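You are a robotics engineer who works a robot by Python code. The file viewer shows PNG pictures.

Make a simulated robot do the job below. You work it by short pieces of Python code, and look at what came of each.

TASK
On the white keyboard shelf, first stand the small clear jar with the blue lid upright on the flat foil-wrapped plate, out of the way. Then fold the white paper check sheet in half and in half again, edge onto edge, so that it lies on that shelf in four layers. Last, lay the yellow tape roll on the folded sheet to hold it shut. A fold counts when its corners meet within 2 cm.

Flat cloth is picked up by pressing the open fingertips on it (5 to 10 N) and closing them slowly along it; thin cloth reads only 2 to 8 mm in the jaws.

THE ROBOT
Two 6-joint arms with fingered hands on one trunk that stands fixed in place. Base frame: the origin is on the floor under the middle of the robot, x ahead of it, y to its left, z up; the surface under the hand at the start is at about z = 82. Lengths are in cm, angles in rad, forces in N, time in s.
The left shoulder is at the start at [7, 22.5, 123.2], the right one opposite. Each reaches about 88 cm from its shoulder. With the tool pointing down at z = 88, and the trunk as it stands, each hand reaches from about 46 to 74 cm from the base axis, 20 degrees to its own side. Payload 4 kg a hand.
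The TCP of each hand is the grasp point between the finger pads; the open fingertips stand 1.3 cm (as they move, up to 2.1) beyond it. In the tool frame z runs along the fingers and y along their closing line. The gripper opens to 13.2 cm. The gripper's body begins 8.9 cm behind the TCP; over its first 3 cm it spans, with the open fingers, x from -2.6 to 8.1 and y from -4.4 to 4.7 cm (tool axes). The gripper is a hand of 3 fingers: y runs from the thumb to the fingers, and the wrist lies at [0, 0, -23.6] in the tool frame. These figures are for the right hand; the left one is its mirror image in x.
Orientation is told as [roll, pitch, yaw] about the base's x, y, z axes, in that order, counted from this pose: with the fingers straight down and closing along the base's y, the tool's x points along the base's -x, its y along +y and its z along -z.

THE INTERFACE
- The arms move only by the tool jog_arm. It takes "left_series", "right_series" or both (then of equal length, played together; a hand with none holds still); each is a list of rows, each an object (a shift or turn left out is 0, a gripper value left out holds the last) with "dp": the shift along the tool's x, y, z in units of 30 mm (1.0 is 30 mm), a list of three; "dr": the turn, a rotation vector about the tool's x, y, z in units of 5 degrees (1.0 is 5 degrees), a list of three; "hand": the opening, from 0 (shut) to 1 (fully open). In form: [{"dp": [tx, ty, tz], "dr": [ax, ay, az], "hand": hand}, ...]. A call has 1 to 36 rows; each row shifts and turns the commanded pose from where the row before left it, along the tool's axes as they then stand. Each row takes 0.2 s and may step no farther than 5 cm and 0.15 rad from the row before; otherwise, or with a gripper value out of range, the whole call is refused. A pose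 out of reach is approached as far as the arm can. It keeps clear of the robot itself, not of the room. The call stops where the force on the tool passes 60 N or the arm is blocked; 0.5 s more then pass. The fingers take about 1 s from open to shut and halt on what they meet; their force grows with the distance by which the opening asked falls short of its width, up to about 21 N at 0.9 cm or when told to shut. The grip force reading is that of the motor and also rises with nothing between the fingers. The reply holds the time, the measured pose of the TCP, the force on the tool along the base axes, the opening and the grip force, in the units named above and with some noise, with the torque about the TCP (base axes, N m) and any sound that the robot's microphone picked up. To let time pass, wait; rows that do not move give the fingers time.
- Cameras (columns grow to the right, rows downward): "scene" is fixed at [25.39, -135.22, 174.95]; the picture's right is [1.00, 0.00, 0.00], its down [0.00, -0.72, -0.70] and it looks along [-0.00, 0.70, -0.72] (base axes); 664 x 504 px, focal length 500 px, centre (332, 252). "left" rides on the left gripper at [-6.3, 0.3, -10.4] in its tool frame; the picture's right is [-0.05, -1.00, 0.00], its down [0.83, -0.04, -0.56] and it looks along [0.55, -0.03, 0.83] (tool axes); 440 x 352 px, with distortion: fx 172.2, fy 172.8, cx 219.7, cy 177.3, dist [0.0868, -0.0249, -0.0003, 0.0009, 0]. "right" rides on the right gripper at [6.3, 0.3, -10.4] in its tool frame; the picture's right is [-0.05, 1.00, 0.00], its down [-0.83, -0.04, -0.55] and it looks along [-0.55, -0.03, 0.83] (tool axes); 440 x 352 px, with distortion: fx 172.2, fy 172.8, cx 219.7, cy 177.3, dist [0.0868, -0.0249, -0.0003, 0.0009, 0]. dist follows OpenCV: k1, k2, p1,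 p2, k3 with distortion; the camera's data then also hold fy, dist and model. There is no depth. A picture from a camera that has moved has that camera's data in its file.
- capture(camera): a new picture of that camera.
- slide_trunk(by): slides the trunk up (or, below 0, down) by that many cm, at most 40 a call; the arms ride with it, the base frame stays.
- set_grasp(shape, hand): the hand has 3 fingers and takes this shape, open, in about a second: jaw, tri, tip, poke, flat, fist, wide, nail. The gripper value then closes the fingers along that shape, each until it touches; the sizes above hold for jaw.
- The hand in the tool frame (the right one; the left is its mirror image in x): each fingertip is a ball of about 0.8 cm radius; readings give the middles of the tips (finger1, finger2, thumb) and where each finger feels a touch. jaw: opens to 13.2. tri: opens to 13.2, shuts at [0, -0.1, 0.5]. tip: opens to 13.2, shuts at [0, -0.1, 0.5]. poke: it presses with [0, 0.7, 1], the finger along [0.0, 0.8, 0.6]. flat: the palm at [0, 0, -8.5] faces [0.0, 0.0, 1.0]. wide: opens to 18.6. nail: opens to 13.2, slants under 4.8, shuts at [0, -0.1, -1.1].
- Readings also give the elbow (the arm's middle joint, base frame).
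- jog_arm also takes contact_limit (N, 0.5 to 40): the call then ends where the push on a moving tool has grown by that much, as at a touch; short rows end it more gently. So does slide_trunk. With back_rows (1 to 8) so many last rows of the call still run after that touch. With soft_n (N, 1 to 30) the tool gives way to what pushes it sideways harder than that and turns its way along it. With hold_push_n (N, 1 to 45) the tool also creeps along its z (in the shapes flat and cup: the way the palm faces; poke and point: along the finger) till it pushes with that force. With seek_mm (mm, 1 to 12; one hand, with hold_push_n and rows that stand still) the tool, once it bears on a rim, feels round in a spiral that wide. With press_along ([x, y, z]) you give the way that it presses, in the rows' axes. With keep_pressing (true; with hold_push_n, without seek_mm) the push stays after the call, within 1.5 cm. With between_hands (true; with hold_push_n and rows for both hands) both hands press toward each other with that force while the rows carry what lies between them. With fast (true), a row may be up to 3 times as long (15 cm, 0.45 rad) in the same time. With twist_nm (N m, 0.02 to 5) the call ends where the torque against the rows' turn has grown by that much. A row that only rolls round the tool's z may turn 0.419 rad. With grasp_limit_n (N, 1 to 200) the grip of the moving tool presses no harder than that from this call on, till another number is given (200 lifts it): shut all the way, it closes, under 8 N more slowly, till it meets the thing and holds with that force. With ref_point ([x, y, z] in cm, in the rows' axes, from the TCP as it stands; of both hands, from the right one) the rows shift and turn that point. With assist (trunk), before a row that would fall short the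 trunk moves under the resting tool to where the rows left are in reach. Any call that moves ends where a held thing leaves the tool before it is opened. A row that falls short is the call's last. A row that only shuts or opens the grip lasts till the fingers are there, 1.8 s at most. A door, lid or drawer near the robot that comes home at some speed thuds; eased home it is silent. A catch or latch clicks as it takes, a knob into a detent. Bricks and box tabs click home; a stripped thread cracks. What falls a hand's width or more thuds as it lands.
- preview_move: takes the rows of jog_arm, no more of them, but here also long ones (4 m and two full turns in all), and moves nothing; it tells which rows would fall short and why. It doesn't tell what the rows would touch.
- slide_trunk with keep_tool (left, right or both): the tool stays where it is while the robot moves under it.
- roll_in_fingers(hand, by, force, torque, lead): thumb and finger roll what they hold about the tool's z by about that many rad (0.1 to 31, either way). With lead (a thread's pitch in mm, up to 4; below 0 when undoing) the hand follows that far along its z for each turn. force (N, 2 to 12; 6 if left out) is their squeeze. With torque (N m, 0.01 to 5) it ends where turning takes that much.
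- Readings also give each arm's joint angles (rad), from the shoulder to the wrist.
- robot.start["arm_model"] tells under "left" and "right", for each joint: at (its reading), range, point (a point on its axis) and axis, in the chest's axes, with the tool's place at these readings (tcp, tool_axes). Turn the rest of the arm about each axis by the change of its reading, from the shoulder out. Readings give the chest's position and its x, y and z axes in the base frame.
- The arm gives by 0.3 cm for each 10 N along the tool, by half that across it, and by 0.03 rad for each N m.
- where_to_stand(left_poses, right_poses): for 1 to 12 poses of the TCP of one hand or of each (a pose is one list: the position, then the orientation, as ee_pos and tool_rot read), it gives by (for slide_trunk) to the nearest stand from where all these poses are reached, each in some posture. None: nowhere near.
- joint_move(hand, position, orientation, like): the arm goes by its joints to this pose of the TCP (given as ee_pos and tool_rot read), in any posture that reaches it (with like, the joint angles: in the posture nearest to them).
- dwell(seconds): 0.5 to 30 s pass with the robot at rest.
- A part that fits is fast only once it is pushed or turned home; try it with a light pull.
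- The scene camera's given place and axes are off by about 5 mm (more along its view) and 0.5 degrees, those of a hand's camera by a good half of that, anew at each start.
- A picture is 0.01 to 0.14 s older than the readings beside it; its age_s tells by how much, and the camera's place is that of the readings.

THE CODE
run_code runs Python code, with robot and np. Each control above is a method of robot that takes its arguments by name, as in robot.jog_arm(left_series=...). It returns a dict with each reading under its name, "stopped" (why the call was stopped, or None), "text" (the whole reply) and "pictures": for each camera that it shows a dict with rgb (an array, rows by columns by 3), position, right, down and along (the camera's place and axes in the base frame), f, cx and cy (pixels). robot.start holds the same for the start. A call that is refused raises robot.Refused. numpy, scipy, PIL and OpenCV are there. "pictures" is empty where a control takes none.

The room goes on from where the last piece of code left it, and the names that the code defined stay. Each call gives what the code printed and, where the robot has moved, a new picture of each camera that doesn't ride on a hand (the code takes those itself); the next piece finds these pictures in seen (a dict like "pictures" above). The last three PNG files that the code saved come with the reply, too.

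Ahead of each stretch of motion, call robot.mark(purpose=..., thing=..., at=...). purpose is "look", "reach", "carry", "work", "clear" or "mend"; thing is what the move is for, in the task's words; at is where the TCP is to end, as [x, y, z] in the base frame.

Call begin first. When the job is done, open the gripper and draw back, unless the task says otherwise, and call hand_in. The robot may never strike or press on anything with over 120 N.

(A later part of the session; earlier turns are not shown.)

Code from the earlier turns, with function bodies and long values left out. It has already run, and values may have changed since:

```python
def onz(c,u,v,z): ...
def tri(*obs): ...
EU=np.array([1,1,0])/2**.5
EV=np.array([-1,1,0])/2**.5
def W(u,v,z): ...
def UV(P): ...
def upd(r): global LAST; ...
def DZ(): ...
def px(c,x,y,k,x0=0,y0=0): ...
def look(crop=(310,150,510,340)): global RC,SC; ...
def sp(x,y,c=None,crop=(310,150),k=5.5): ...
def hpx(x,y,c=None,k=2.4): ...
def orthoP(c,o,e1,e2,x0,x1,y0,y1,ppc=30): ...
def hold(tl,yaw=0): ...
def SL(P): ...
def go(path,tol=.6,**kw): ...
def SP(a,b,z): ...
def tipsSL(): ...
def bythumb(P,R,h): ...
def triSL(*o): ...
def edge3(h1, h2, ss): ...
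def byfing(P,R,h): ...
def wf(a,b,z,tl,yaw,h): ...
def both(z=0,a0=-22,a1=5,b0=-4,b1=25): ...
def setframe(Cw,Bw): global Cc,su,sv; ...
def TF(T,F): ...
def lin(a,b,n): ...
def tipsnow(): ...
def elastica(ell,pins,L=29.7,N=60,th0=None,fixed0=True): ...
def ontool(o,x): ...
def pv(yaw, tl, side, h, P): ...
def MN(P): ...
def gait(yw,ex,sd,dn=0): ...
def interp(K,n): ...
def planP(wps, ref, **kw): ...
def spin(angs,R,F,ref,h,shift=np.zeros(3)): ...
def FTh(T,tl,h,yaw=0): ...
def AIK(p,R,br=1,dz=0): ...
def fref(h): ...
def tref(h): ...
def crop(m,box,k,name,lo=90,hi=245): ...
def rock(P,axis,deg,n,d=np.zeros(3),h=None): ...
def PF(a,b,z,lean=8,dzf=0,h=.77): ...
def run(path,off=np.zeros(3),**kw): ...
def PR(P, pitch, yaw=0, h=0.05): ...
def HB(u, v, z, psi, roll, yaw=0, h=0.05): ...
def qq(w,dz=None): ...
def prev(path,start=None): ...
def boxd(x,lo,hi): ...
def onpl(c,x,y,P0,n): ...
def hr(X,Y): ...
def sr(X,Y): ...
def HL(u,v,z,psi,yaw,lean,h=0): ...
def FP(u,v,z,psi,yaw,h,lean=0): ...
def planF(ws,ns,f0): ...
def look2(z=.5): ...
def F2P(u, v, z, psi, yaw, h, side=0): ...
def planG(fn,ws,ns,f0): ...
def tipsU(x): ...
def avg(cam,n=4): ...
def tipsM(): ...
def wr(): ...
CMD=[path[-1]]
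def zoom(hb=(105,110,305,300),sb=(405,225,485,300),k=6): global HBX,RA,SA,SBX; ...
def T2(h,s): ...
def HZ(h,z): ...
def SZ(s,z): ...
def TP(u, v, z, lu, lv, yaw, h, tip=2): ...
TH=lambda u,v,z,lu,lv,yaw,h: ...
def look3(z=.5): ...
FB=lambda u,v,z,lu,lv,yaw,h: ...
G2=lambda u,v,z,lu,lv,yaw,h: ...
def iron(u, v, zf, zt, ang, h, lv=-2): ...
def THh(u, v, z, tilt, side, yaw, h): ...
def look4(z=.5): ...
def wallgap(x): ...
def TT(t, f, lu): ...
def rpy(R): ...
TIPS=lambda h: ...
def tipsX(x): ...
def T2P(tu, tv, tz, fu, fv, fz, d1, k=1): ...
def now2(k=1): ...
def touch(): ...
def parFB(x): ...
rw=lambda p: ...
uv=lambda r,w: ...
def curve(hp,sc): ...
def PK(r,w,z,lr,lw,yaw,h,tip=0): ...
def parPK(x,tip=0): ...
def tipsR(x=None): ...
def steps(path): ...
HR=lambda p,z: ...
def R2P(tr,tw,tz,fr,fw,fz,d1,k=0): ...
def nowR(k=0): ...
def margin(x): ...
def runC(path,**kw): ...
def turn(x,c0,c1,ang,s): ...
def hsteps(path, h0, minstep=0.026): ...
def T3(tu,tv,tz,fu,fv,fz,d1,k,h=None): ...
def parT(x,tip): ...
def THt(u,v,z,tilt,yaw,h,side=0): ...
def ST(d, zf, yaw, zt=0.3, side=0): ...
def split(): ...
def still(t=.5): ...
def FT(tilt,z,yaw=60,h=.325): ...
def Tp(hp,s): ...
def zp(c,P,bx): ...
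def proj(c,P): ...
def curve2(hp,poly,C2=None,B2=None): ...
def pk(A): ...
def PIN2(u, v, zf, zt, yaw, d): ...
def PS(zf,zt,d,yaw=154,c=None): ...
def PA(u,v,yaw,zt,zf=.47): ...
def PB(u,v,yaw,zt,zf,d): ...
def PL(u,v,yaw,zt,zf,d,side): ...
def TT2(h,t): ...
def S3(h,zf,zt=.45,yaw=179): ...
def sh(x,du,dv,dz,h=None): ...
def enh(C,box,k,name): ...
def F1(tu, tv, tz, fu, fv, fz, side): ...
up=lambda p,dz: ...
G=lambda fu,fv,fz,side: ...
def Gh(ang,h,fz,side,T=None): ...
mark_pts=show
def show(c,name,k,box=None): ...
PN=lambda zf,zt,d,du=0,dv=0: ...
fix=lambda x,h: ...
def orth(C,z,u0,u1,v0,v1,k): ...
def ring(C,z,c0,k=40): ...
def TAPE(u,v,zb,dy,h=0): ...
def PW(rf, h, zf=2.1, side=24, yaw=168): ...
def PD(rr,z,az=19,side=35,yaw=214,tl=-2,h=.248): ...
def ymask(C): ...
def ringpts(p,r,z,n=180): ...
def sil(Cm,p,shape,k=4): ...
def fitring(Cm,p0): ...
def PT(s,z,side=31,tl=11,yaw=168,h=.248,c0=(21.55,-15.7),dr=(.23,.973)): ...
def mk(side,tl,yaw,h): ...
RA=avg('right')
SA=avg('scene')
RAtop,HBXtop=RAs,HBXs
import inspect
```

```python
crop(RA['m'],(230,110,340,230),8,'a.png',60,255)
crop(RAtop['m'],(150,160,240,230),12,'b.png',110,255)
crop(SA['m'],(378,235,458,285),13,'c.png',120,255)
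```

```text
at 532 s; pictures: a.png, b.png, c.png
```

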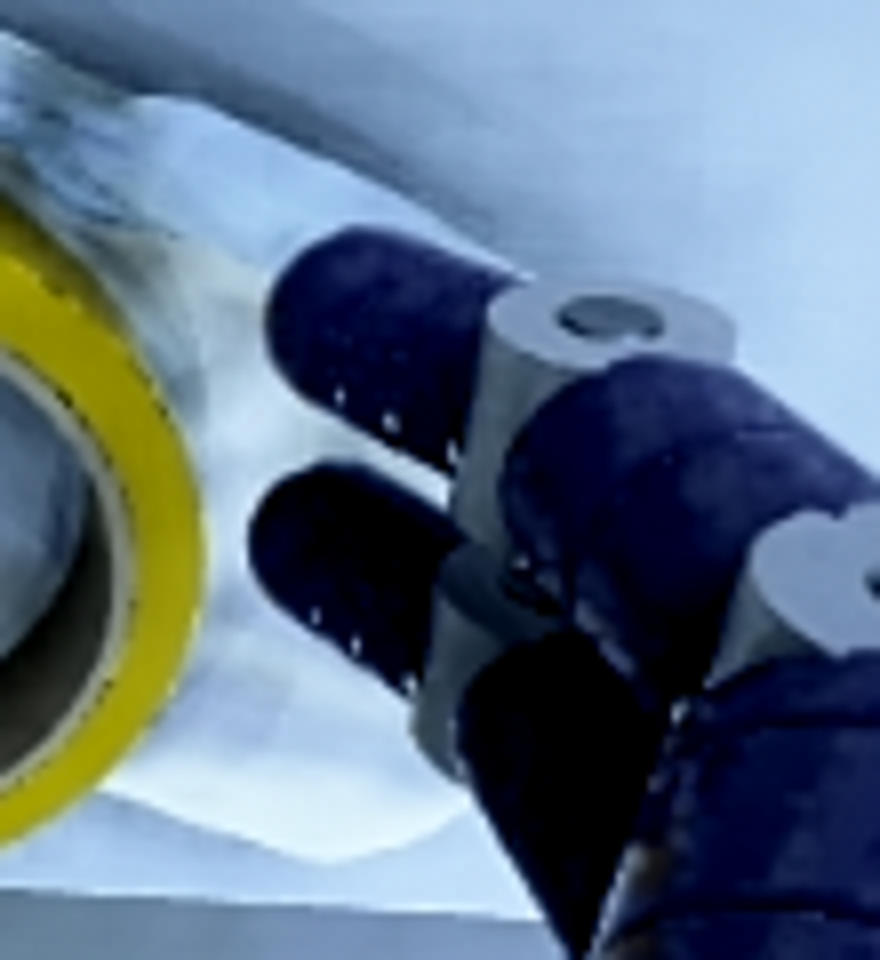

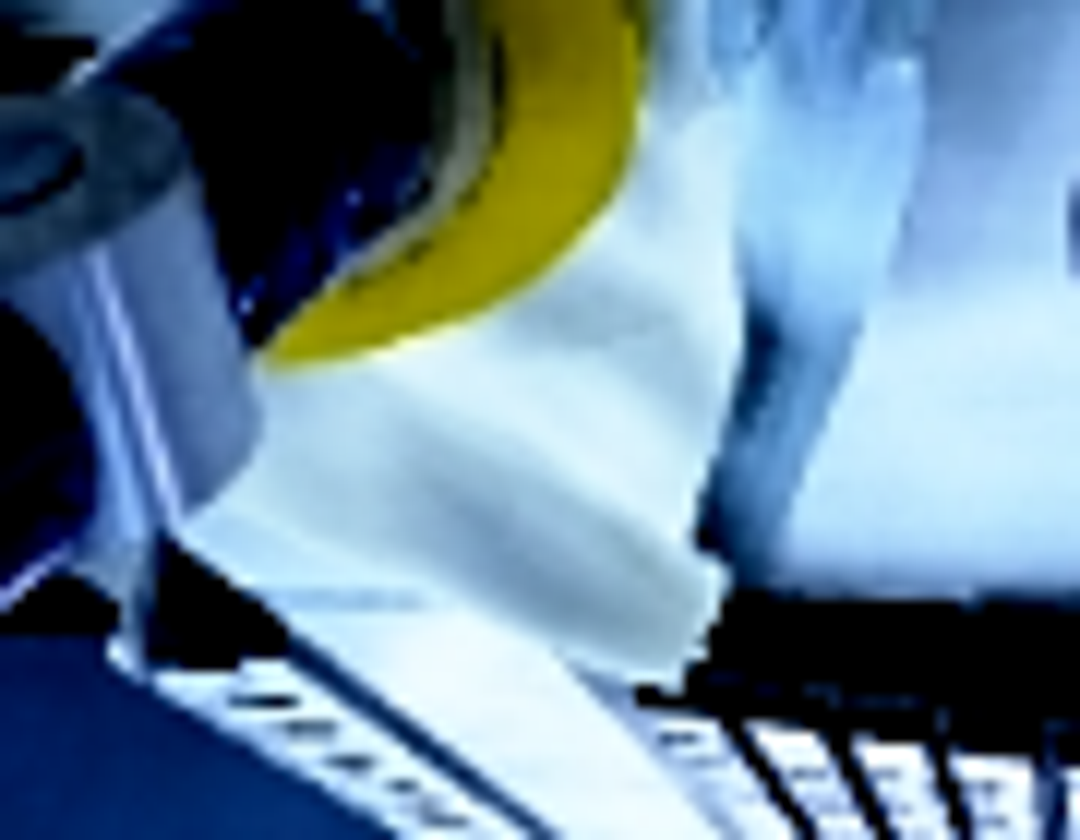

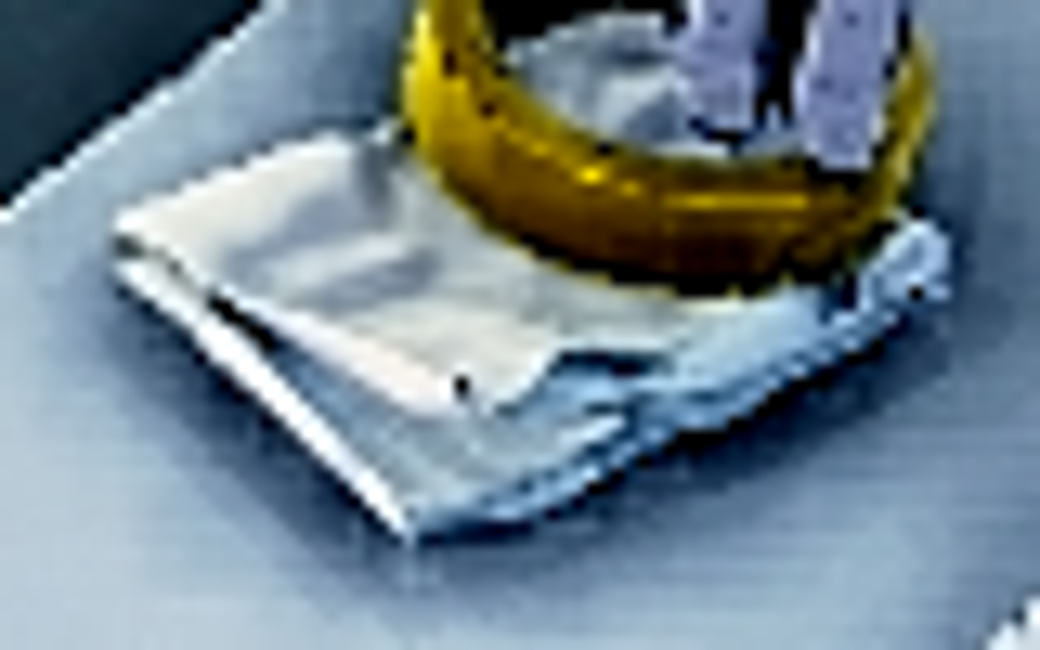

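```python
def TS(h,s):
    P,e=tri(px(RAtop,h[0],h[1],12,150,160),px(SA,s[0],s[1],13,378,235));return (UV(P)-[0,0,82.15]).round(2),e[0]
print('M2 top',TS((680,690),(460,415)),TS((680,690),(490,412)))
print('bump',TS((728,575),(565,352)))
print('M1',TS((770,585),(412,542)))
for z in (0,.4,.8): print(z,UV(onz(*px(SA,412,542,13,378,235),82.15+z))[:2].round(2))
for z in (1,2,3,4): print(z,UV(onz(*px(SA,465,415,13,378,235),82.15+z))[:2].round(2))
print('V',[UV(onz(*px(SA,112,y,13,378,235),82.15+z))[:2].round(2) for y,z in ((270,.2),(225,1.5))])
```

```text
M2 top (array([  9.87, -10.31,   4.6 ]), 0.21) (array([ 10.34, -10.53,   4.64]), 0.34)
bump (array([ 12.64, -10.92,   4.24]), 0.15)
M1 (array([  8.08, -10.87,   2.9 ]), 0.18)
0 [10.25 -9.68]
0.4 [ 9.94 -9.87]
0.8 [  9.63 -10.06]
1 [12.74 -8.84]
2 [11.93 -9.33]
3 [11.13 -9.82]
4 [ 10.32 -10.31]
V [array([11.53, -1.07]), array([11.44, -1.02])]
at 532 s; pictures: none, as the robot has not moved
```

```python
pts={}
for z in (0,1,2,3):
    q=UV(onz(*px(SA,412,542,13,378,235),82.15+z));pts['M1_%d'%z]=(q[0],q[1],z)
for z in (2,3,4,5):
    q=UV(onz(*px(SA,465,415,13,378,235),82.15+z));pts['M2_%d'%z]=(q[0],q[1],z)
for z in (0,1,2,3):
    q=UV(onz(*px(SA,115,225,13,378,235),82.15+z));pts['V_%d'%z]=(q[0],q[1],z)
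mark_pts(RAtop,(150,160,12),pts,'a.png',(1080,840),110,255)
mark_pts(RA,(230,110,7),pts,'b.png',(980,910),60,255)
print(pts)
```

```text
{'M1_0': (np.float64(10.250849274721729), np.float64(-9.679545681246998), 0), 'M1_1': (np.float64(9.479642762004934), np.float64(-10.156826793343667), 1), 'M1_2': (np.float64(8.70843624928815), np.float64(-10.634107905440326), 2), 'M1_3': (np.float64(7.937229736571357), np.float64(-11.111389017536997), 3), 'M2_2': (np.float64(11.934716076188874), np.float64(-9.327910813052384), 2), 'M2_3': (np.float64(11.127995308955454), np.float64(-9.819570286133478), 3), 'M2_4': (np.float64(10.321274541722046), np.float64(-10.311229759214564), 4), 'M2_5': (np.float64(9.514553774488624), np.float64(-10.802889232295653), 5), 'V_0': (np.float64(12.681798720269295), np.float64(-0.19043963834018005), 0), 'V_1': (np.float64(11.884409227821633), np.float64(-0.7699248796262266), 1), 'V_2': (np.float64(11.087019735373959), np.float64(-1.3494101209122986), 2), 'V_3': (np.float64(10.28963024292628), np.float64(-1.9288953621983698), 3)}
at 532 s; pictures: a.png, b.png
```

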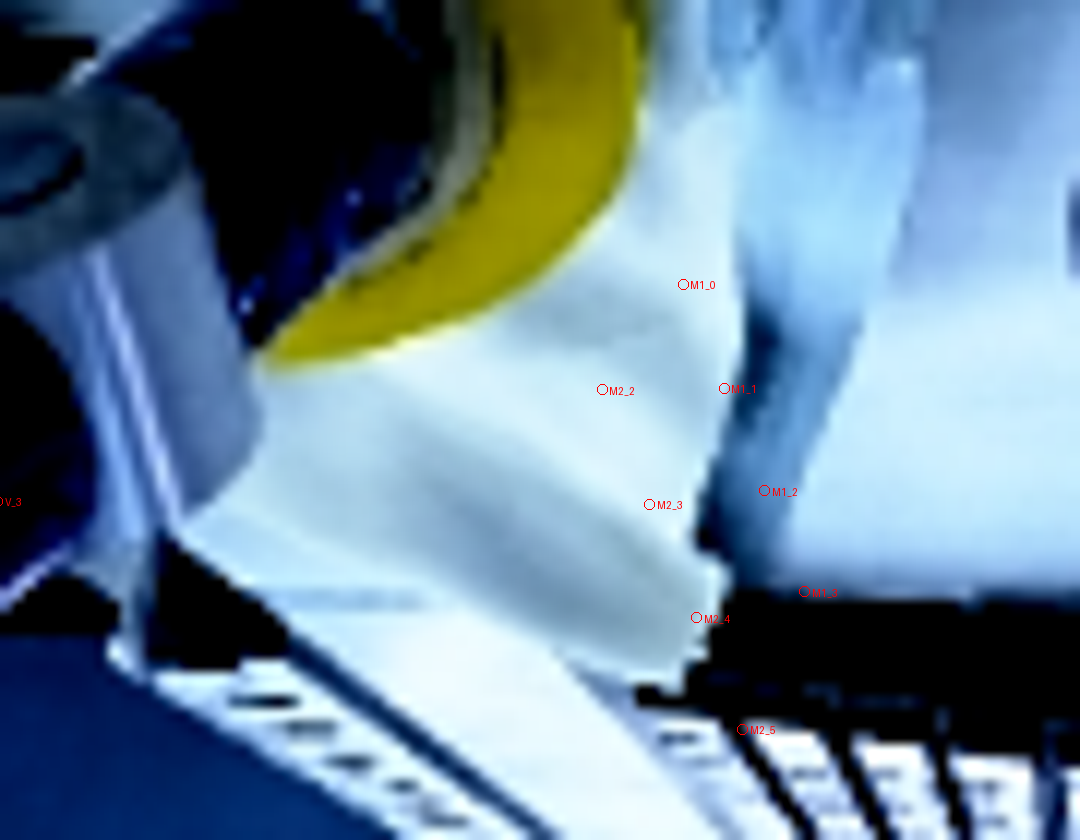

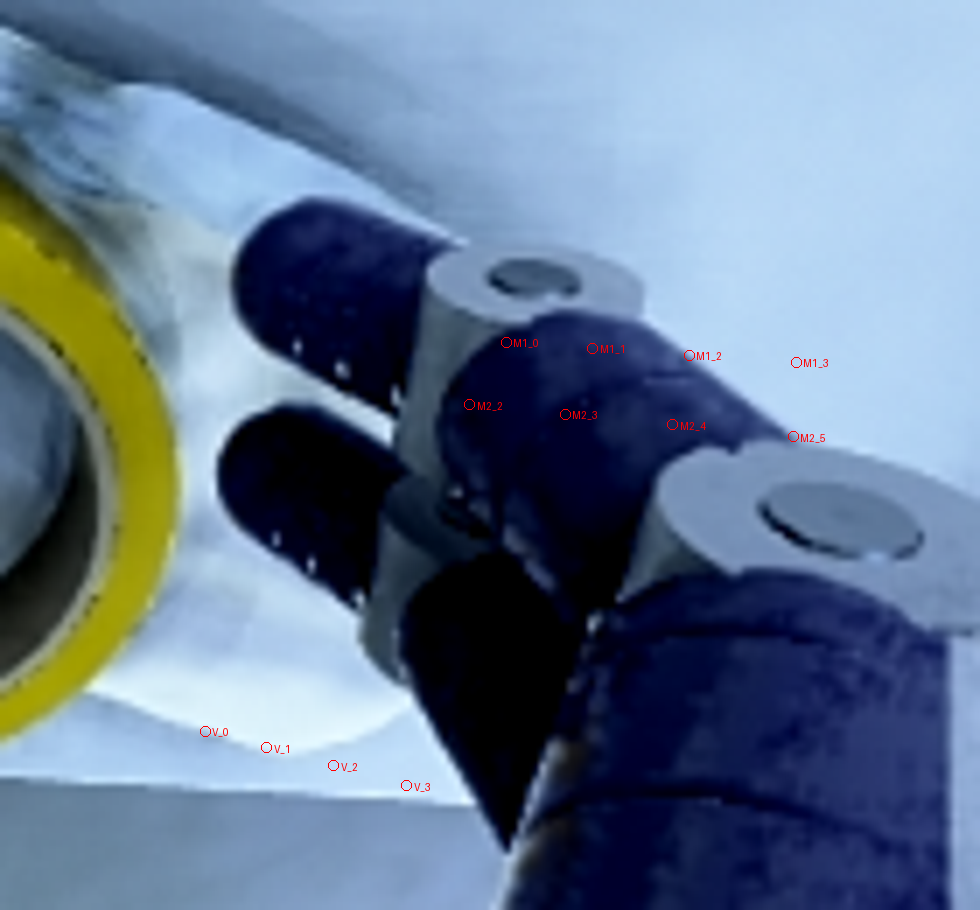

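```python
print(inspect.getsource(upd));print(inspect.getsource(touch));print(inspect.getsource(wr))
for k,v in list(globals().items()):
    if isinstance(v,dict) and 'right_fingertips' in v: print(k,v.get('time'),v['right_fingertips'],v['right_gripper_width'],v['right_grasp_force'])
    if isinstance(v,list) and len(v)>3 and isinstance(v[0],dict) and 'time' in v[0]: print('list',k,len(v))
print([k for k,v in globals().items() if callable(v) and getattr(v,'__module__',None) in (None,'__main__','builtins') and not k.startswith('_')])
print(W(21.7,-6.8,84),np.linalg.norm(W(21.7,-6.8,84)-[7,22.5,123.2]),np.linalg.norm(W(21.7,-6.8,84)-[7,-22.5,123.2]),EU,EV,DZ())
```

```text
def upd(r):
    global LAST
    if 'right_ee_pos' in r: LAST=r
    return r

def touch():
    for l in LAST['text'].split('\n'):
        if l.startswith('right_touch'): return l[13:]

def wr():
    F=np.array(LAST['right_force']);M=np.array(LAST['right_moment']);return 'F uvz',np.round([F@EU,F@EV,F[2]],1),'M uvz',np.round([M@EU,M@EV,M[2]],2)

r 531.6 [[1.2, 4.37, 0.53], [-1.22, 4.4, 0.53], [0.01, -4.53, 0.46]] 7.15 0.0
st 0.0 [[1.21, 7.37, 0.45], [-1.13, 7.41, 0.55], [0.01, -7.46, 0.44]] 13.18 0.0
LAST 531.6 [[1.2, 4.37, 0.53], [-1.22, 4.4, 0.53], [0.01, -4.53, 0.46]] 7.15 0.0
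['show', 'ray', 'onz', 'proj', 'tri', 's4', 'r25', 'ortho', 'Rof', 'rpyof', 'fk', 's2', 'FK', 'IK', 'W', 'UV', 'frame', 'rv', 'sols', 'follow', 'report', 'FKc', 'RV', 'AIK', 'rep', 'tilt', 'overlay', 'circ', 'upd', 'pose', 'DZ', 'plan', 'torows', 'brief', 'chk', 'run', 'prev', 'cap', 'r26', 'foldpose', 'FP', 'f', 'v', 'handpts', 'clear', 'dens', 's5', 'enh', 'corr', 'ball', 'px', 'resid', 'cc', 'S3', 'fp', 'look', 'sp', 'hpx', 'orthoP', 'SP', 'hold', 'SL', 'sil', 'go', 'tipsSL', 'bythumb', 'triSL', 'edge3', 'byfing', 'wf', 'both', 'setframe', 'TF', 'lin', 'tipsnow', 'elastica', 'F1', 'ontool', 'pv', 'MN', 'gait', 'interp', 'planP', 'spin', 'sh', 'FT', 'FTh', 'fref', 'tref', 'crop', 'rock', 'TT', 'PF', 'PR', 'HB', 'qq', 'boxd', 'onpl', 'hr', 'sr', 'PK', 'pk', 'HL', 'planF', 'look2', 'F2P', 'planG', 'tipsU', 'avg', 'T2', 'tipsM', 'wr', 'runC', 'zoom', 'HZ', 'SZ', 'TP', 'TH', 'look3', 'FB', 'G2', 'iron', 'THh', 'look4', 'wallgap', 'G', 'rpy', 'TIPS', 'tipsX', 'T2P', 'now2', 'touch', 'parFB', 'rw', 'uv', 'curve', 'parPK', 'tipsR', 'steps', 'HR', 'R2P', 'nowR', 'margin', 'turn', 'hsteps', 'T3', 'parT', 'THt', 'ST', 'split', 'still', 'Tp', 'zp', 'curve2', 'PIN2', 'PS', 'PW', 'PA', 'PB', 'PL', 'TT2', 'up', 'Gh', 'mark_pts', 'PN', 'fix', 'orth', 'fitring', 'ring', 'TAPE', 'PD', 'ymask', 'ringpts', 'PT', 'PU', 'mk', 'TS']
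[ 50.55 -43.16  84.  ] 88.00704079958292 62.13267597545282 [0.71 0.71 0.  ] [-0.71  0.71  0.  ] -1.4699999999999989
at 532 s; pictures: none, as the robot has not moved
```

```python
C=np.array([21.7,-6.8])
PH=lambda s,z,side=25,tl=4,yaw=172,h=.215:PT(s,z,side,tl,yaw,h,(21.70,-15.3),(.1,.995))
for s,z in ((.7,5.5),(.8,3.2),(1.0,2.55),(1.4,2.35),(1.7,2.1)):
    x=PH(s,z);T=tipsX(x);print(s,z,T.round(2).tolist(),np.linalg.norm(T[:,:2]-C,axis=1).round(2),margin(x),wallgap(x),np.round(parFB(x),2))
```

```text
0.7 5.5 [[21.77, -14.6, 5.5], [19.57, -14.33, 6.53], [21.41, -9.99, 6.41]] [7.8  7.83 3.2 ] (0.22, 2.64) 5.58 [ 21.23 -12.35   6.64  24.2   -7.44 172.     0.22]
0.8 3.2 [[21.78, -14.5, 3.2], [19.58, -14.23, 4.23], [21.42, -9.89, 4.11]] [7.7  7.73 3.1 ] (0.2, 2.66) 4.11 [ 21.24 -12.25   4.34  24.2   -7.44 172.     0.22]
1.0 2.55 [[21.8, -14.3, 2.55], [19.6, -14.03, 3.58], [21.44, -9.69, 3.46]] [7.51 7.53 2.9 ] (0.19, 2.67) 3.13 [ 21.26 -12.05   3.69  24.2   -7.44 172.     0.22]
1.4 2.35 [[21.84, -13.91, 2.35], [19.64, -13.64, 3.38], [21.48, -9.29, 3.26]] [7.11 7.14 2.5 ] (0.2, 2.66) 3.53 [ 21.3  -11.65   3.49  24.2   -7.44 172.     0.22]
1.7 2.1 [[21.87, -13.61, 2.1], [19.67, -13.34, 3.13], [21.51, -8.99, 3.01]] [6.81 6.84 2.2 ] (0.2, 2.66) 3.83 [ 21.33 -11.35   3.24  24.2   -7.44 172.     0.22]
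at 532 s; pictures: none, as the robot has not moved
```

```python
PH=lambda s,z,side=24,tl=0,yaw=172,h=.215:PT(s,z,side,tl,yaw,h,(21.70,-15.3),(.1,.995))
x1=PH(1.0,4.6);x2=PH(1.0,3.5)
path=planG(FB,[np.array(parFB(x1)),np.array(parFB(x2))],[12,3],np.array(parFB(CMD[0])))
print(steps(path),min(margin(x)[0] for x in path),min(wallgap(x) for x in path))
for x in path[-8:]:
    T=tipsX(x);print(T.round(2).tolist(),np.linalg.norm(T[:,:2]-C,axis=1).round(2))
prev(path,CMD[0][:2])
```

```text
0.178 0.28 4.4
[[21.57, -14.52, 5.52], [19.4, -13.85, 6.42], [21.9, -9.28, 5.74]] [7.72 7.42 2.48]
[[21.68, -14.44, 5.27], [19.49, -13.92, 6.21], [21.67, -9.42, 5.65]] [7.64 7.46 2.62]
[[21.75, -14.37, 5.03], [19.55, -13.96, 6.0], [21.5, -9.54, 5.53]] [7.57 7.48 2.75]
[[21.79, -14.32, 4.81], [19.58, -13.99, 5.8], [21.4, -9.62, 5.37]] [7.52 7.49 2.83]
[[21.8, -14.3, 4.6], [19.59, -13.99, 5.59], [21.37, -9.64, 5.19]] [7.51 7.5  2.86]
[[21.8, -14.3, 4.32], [19.59, -13.99, 5.31], [21.37, -9.64, 4.91]] [7.51 7.5  2.86]
[[21.8, -14.3, 3.93], [19.59, -13.99, 4.92], [21.37, -9.64, 4.51]] [7.51 7.5  2.86]
[[21.8, -14.3, 3.5], [19.59, -13.99, 4.49], [21.37, -9.64, 4.09]] [7.51 7.5  2.86]
every row is in reach
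at 532 s; pictures: scene
```

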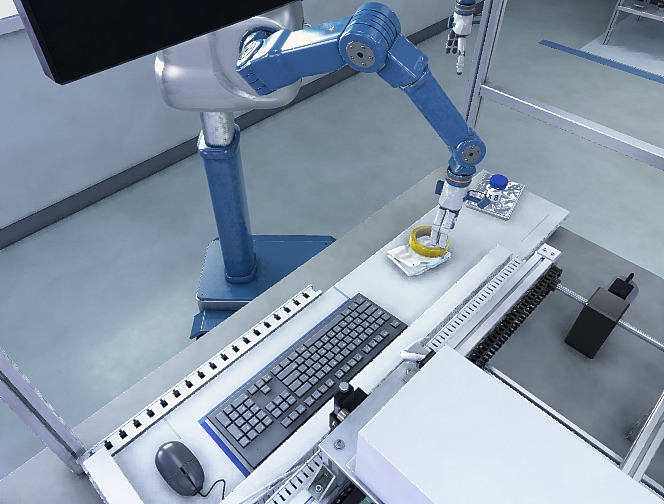

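```python
RAup=RA
path=planG(FB,[np.array(parFB(x1)),np.array(parFB(x2))],[15,3],np.array(parFB(CMD[0])))
robot.mark(purpose='mend',thing='corner of the folded check sheet',at=[float(a) for a in x2[0]])
runC(path)
zoom((170,100,280,200),(405,225,485,300),9);crop(RA['m'],(170,100,280,200),9,'c1.png',70,255)
```

```text
t 535.6 stop None w 2.87 gf 0.0 q [1.943, 0.403, 0.0, 1.131, 2.585, 1.08, -2.239]
[[21.81, -14.44, 3.46], [19.66, -14.25, 4.49], [21.37, -9.77, 4.11]] ('F uvz', array([ 0.1, -0.7, -0.2]), 'M uvz', array([-0.  , -0.01,  0.01])) mean None touch None
at 536 s; pictures: scene, c2.png, c1.png
```

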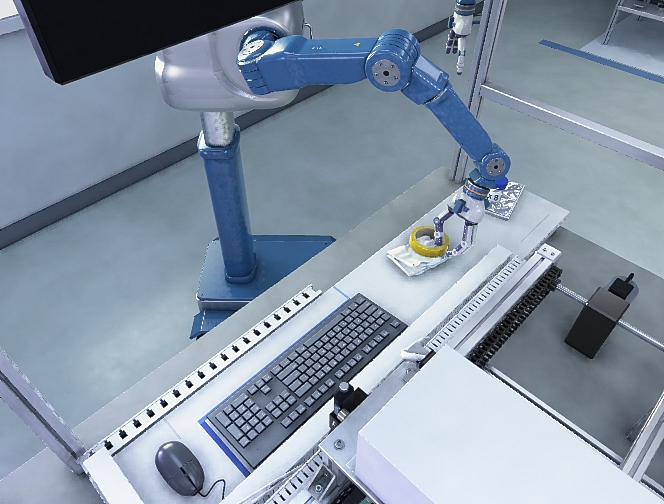

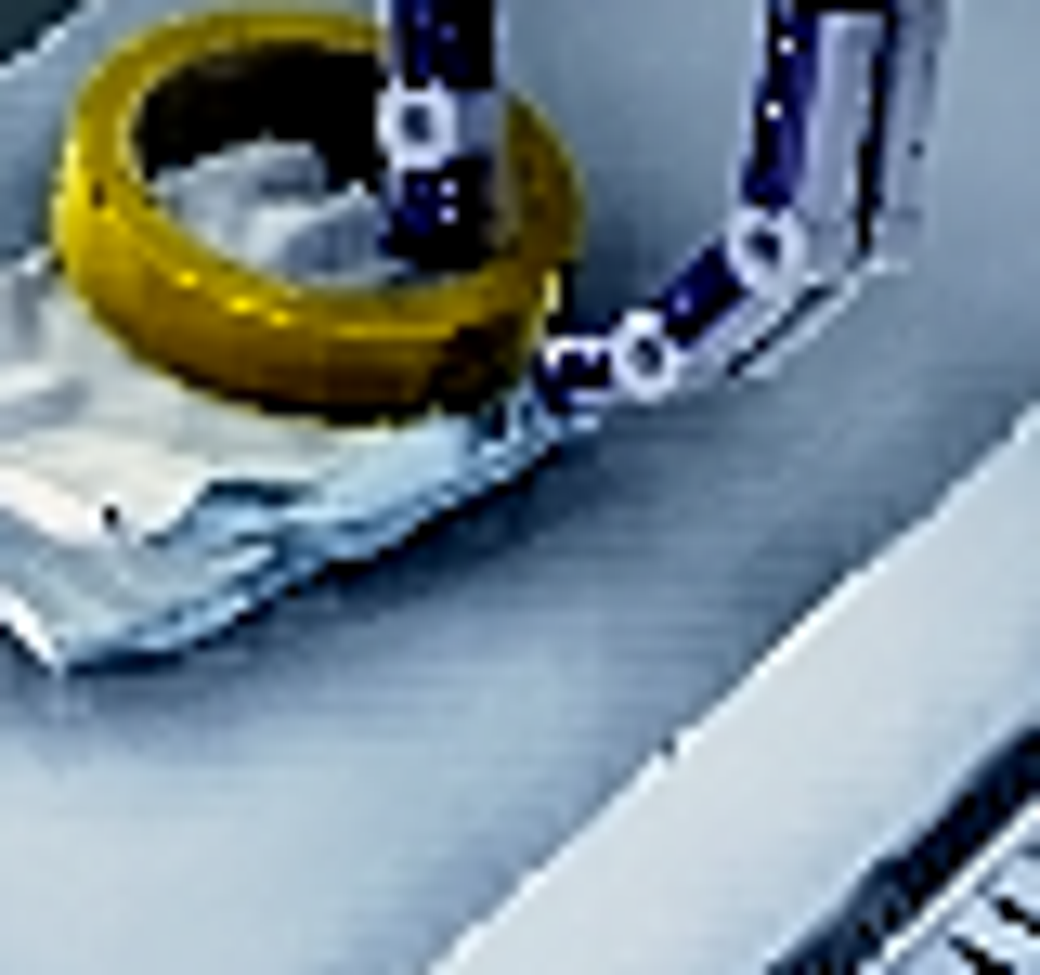

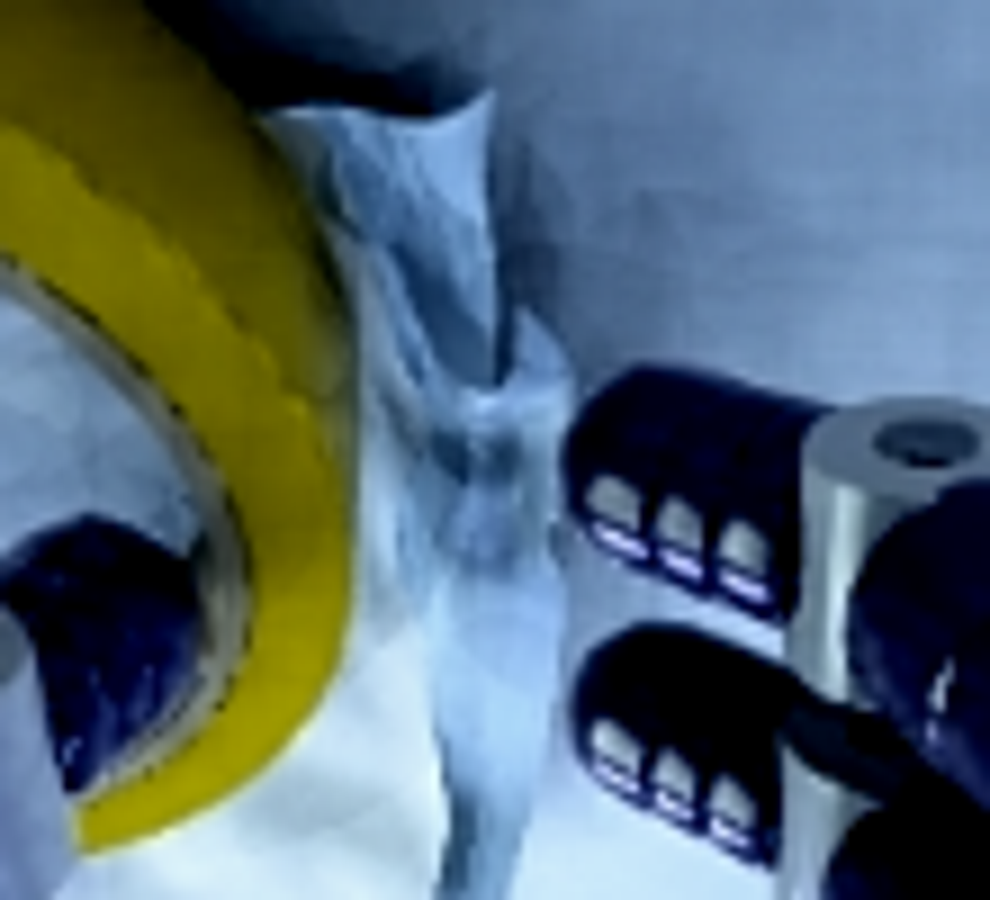

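```python
RAh=RA
pts={'A':(22.85,-13.39,0),'Ap':(23.48,-11.98,.75),'Dp':(22.21,-13.47,1.89),'n':(21.47,-13.78,2.03),'cr':(21.9,-12.9,2.5),'D1':(22.85,-12.0,1.2),'D2':(22.85,-12.25,1.8)}
mark_pts(RA,(200,105,16),pts,'a.png',(800,960),70,255)
mark_pts(RAup,(185,100,16),pts,'b.png',(1000,700),70,255)
```

```text
at 536 s; pictures: a.png, b.png
```

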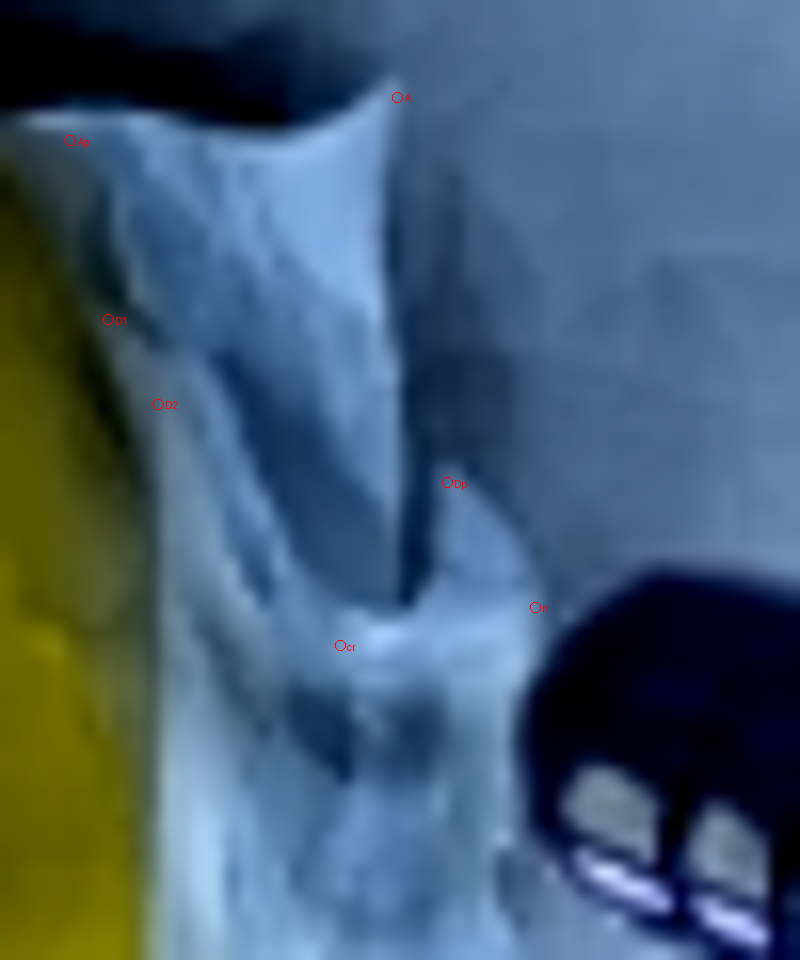

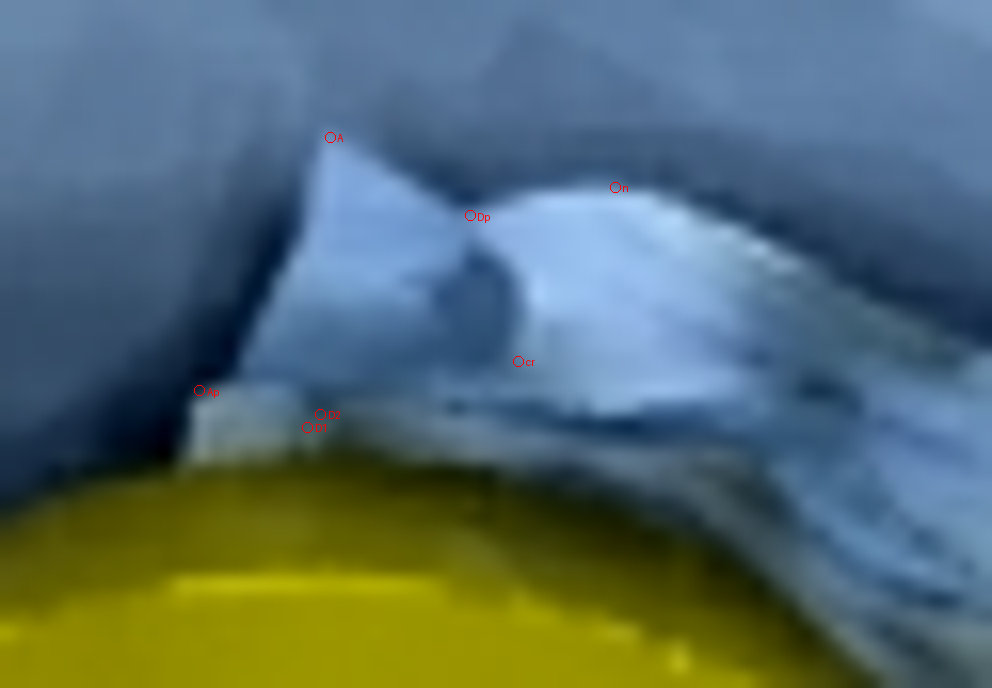

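```python
PH=lambda s,z,side=24,tl=0,yaw=172,h=.215:PT(s,z,side,tl,yaw,h,(21.60,-15.3),(.05,1))
path=[PH(1.02,3.1),PH(1.08,2.75),PH(1.2,2.5),PH(1.4,2.3),PH(1.6,2.15),PH(1.75,2.05)]
robot.mark(purpose='mend',thing='corner of the folded check sheet',at=[float(a) for a in path[-1][0]])
runC(path)
zoom((170,100,280,200),(405,225,485,300),9);crop(RA['m'],(170,100,280,200),9,'c1.png',70,255)
```

```text
t 537.0 stop None w 2.92 gf 0.1 q [1.929, 0.4, 0.0, 1.159, 2.58, 1.044, -2.218]
[[21.81, -13.64, 2.16], [19.65, -13.45, 3.18], [21.35, -8.96, 2.79]] ('F uvz', array([ 0.4, -0.5,  1.1]), 'M uvz', array([ 0.01, -0.01,  0.  ])) mean None touch None
at 537 s; pictures: scene, c2.png, c1.png
```

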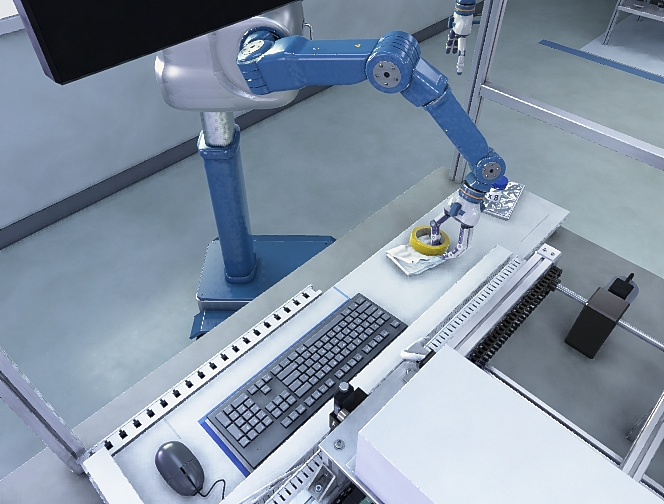

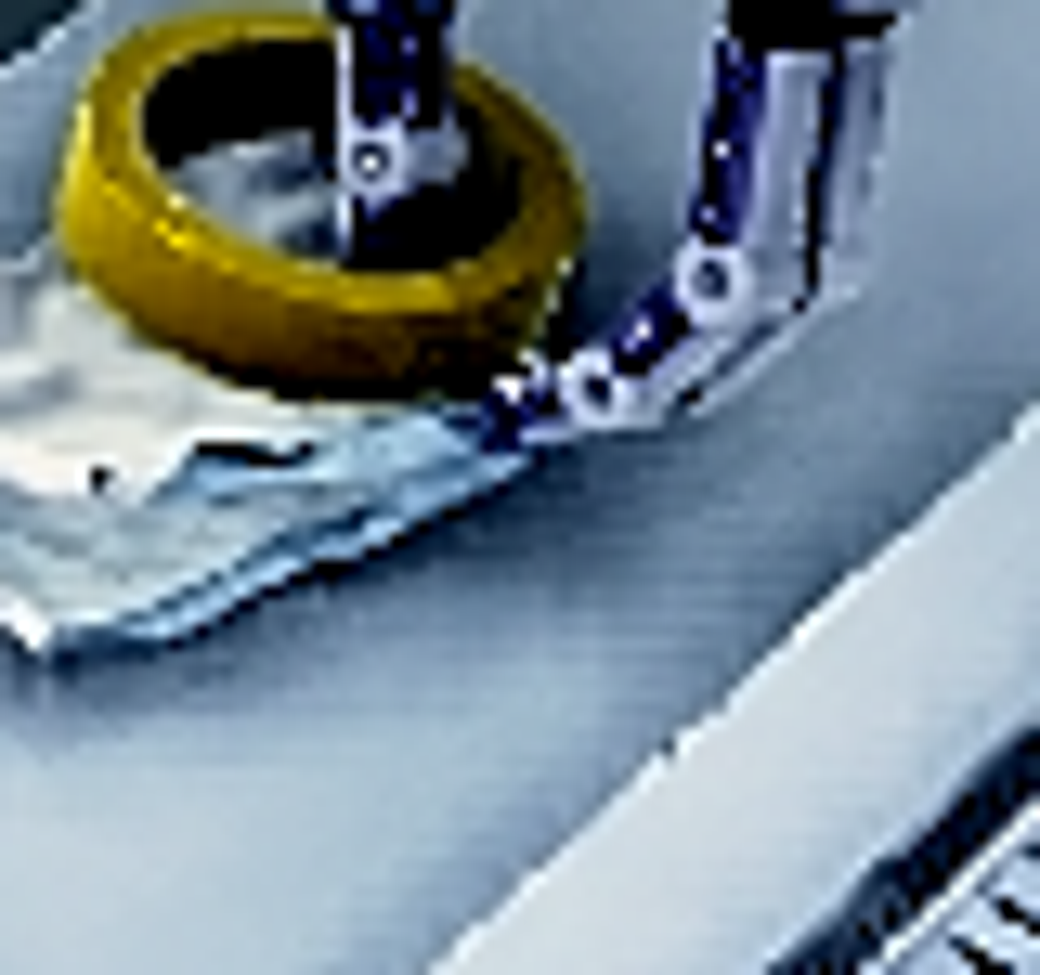

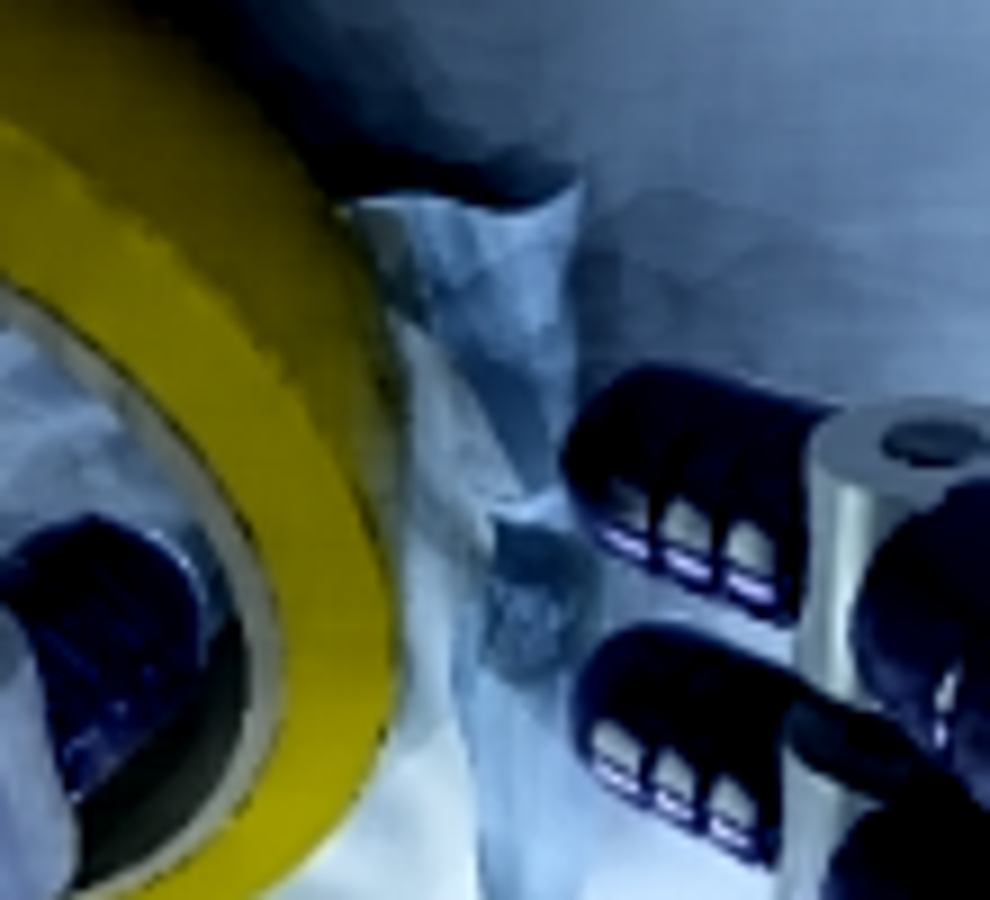

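```python
print(fitring(RA,np.array([21.7,-6.8,.9,8,0])))
enh(RA,(205,115,255,180),14,'a.png')
for n,h in dict(A=(580,185),crest=(490,515),crest2=(530,495),D=(395,310)).items(): print(n,[(z,HZ(h,z).tolist()) for z in (0,.5,1,1.5,2,2.5)])
```

```text
(array([21.97, -6.61,  0.87,  9.71,  1.08]), 347)
A [(0, [22.6, -13.3]), (0.5, [23.1, -13.3]), (1, [23.5, -13.3]), (1.5, [23.9, -13.4]), (2, [24.3, -13.4]), (2.5, [24.7, -13.4])]
crest [(0, [18.7, -11.9]), (0.5, [19.3, -12.0]), (1, [19.9, -12.1]), (1.5, [20.5, -12.2]), (2, [21.1, -12.3]), (2.5, [21.8, -12.3])]
crest2 [(0, [18.9, -12.3]), (0.5, [19.5, -12.4]), (1, [20.1, -12.5]), (1.5, [20.7, -12.6]), (2, [21.3, -12.6]), (2.5, [21.9, -12.7])]
D [(0, [21.6, -11.5]), (0.5, [22.1, -11.7]), (1, [22.6, -11.8]), (1.5, [23.0, -11.9]), (2, [23.5, -12.0]), (2.5, [24.0, -12.1])]
at 537 s; pictures: a.png
```

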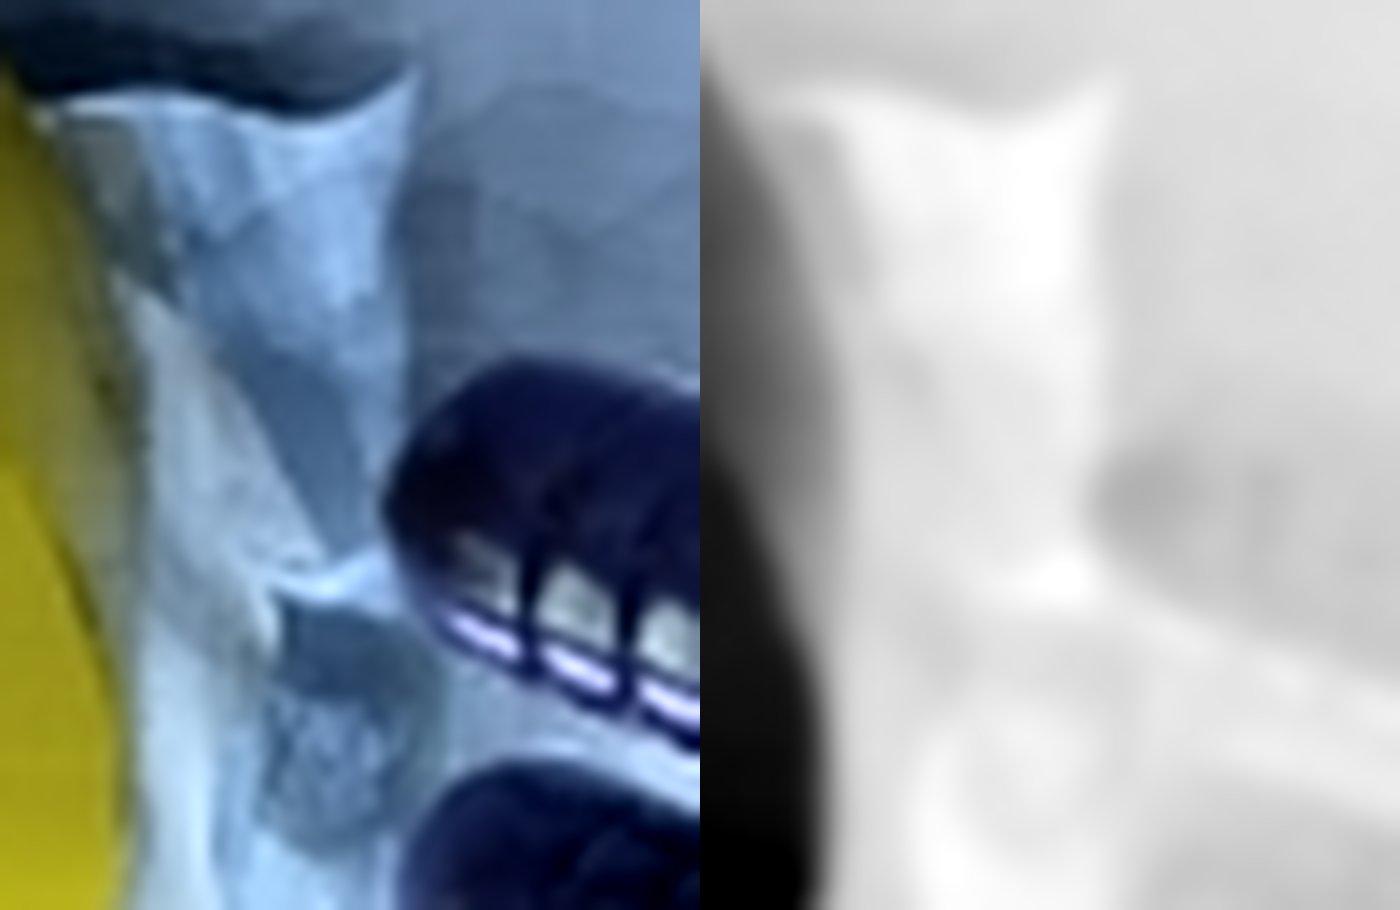

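```python
def PF1(u,v,z,side=24,tl=0,yaw=164,h=.26):
    a=np.radians(yaw);d=np.array([-np.sin(a),np.cos(a)]);e=-np.array([np.cos(a),np.sin(a)]);l=side*e+tl*d
    return TP(u,v,z,l[0],l[1],yaw,h,0)
f0=np.array([21.69,-13.55,2.05,24,0,172,.215])
path=planG(PF1,[[21.6,-14.35,2.6,24,0,169,.26],[21.1,-14.5,2.9,24,0,164,.26]],[3,3],f0)
C=np.array([22.1,-6.65])
for x in path:
    T=tipsX(x);print(T.round(2).tolist(),np.linalg.norm(T[:,:2]-C,axis=1).round(2),margin(x))
robot.mark(purpose='mend',thing='corner of the folded check sheet',at=[float(a) for a in path[-1][0]])
runC(path)
zoom((170,100,280,200),(405,225,485,300),9);crop(RA['m'],(170,100,280,200),9,'c1.png',70,255)
print(fitring(RA,np.array([21.7,-6.8,.9,8,0])))
```

```text
[[21.68, -13.91, 2.26], [19.48, -13.56, 3.26], [21.36, -8.95, 2.85]] [7.27 7.4  2.42] (0.28, 2.59)
[[21.65, -14.19, 2.45], [19.45, -13.81, 3.44], [21.45, -9.02, 3.04]] [7.55 7.63 2.45] (0.27, 2.6)
[[21.6, -14.35, 2.6], [19.41, -13.92, 3.59], [21.53, -9.09, 3.19]] [7.72 7.76 2.5 ] (0.25, 2.61)
[[21.5, -14.43, 2.72], [19.32, -13.95, 3.71], [21.56, -9.16, 3.31]] [7.8  7.81 2.57] (0.24, 2.62)
[[21.32, -14.48, 2.83], [19.16, -13.94, 3.82], [21.54, -9.22, 3.41]] [7.87 7.86 2.63] (0.23, 2.63)
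[[21.1, -14.5, 2.9], [18.96, -13.89, 3.89], [21.49, -9.25, 3.49]] [7.91 7.89 2.67] (0.22, 2.64)
t 538.7 stop None w 3.43 gf 0.0 q [1.902, 0.415, 0.0, 1.068, 2.653, 1.127, -2.169]
[[21.21, -14.51, 2.77], [19.04, -13.92, 3.63], [21.58, -9.3, 3.37]] ('F uvz', array([-0.6, -0.3, -0.7]), 'M uvz', array([-0.02, -0.02,  0.  ])) mean None touch None
(array([22.06, -6.48,  0.83,  9.07,  1.16]), 324)
at 539 s; pictures: scene, c2.png, c1.png
```

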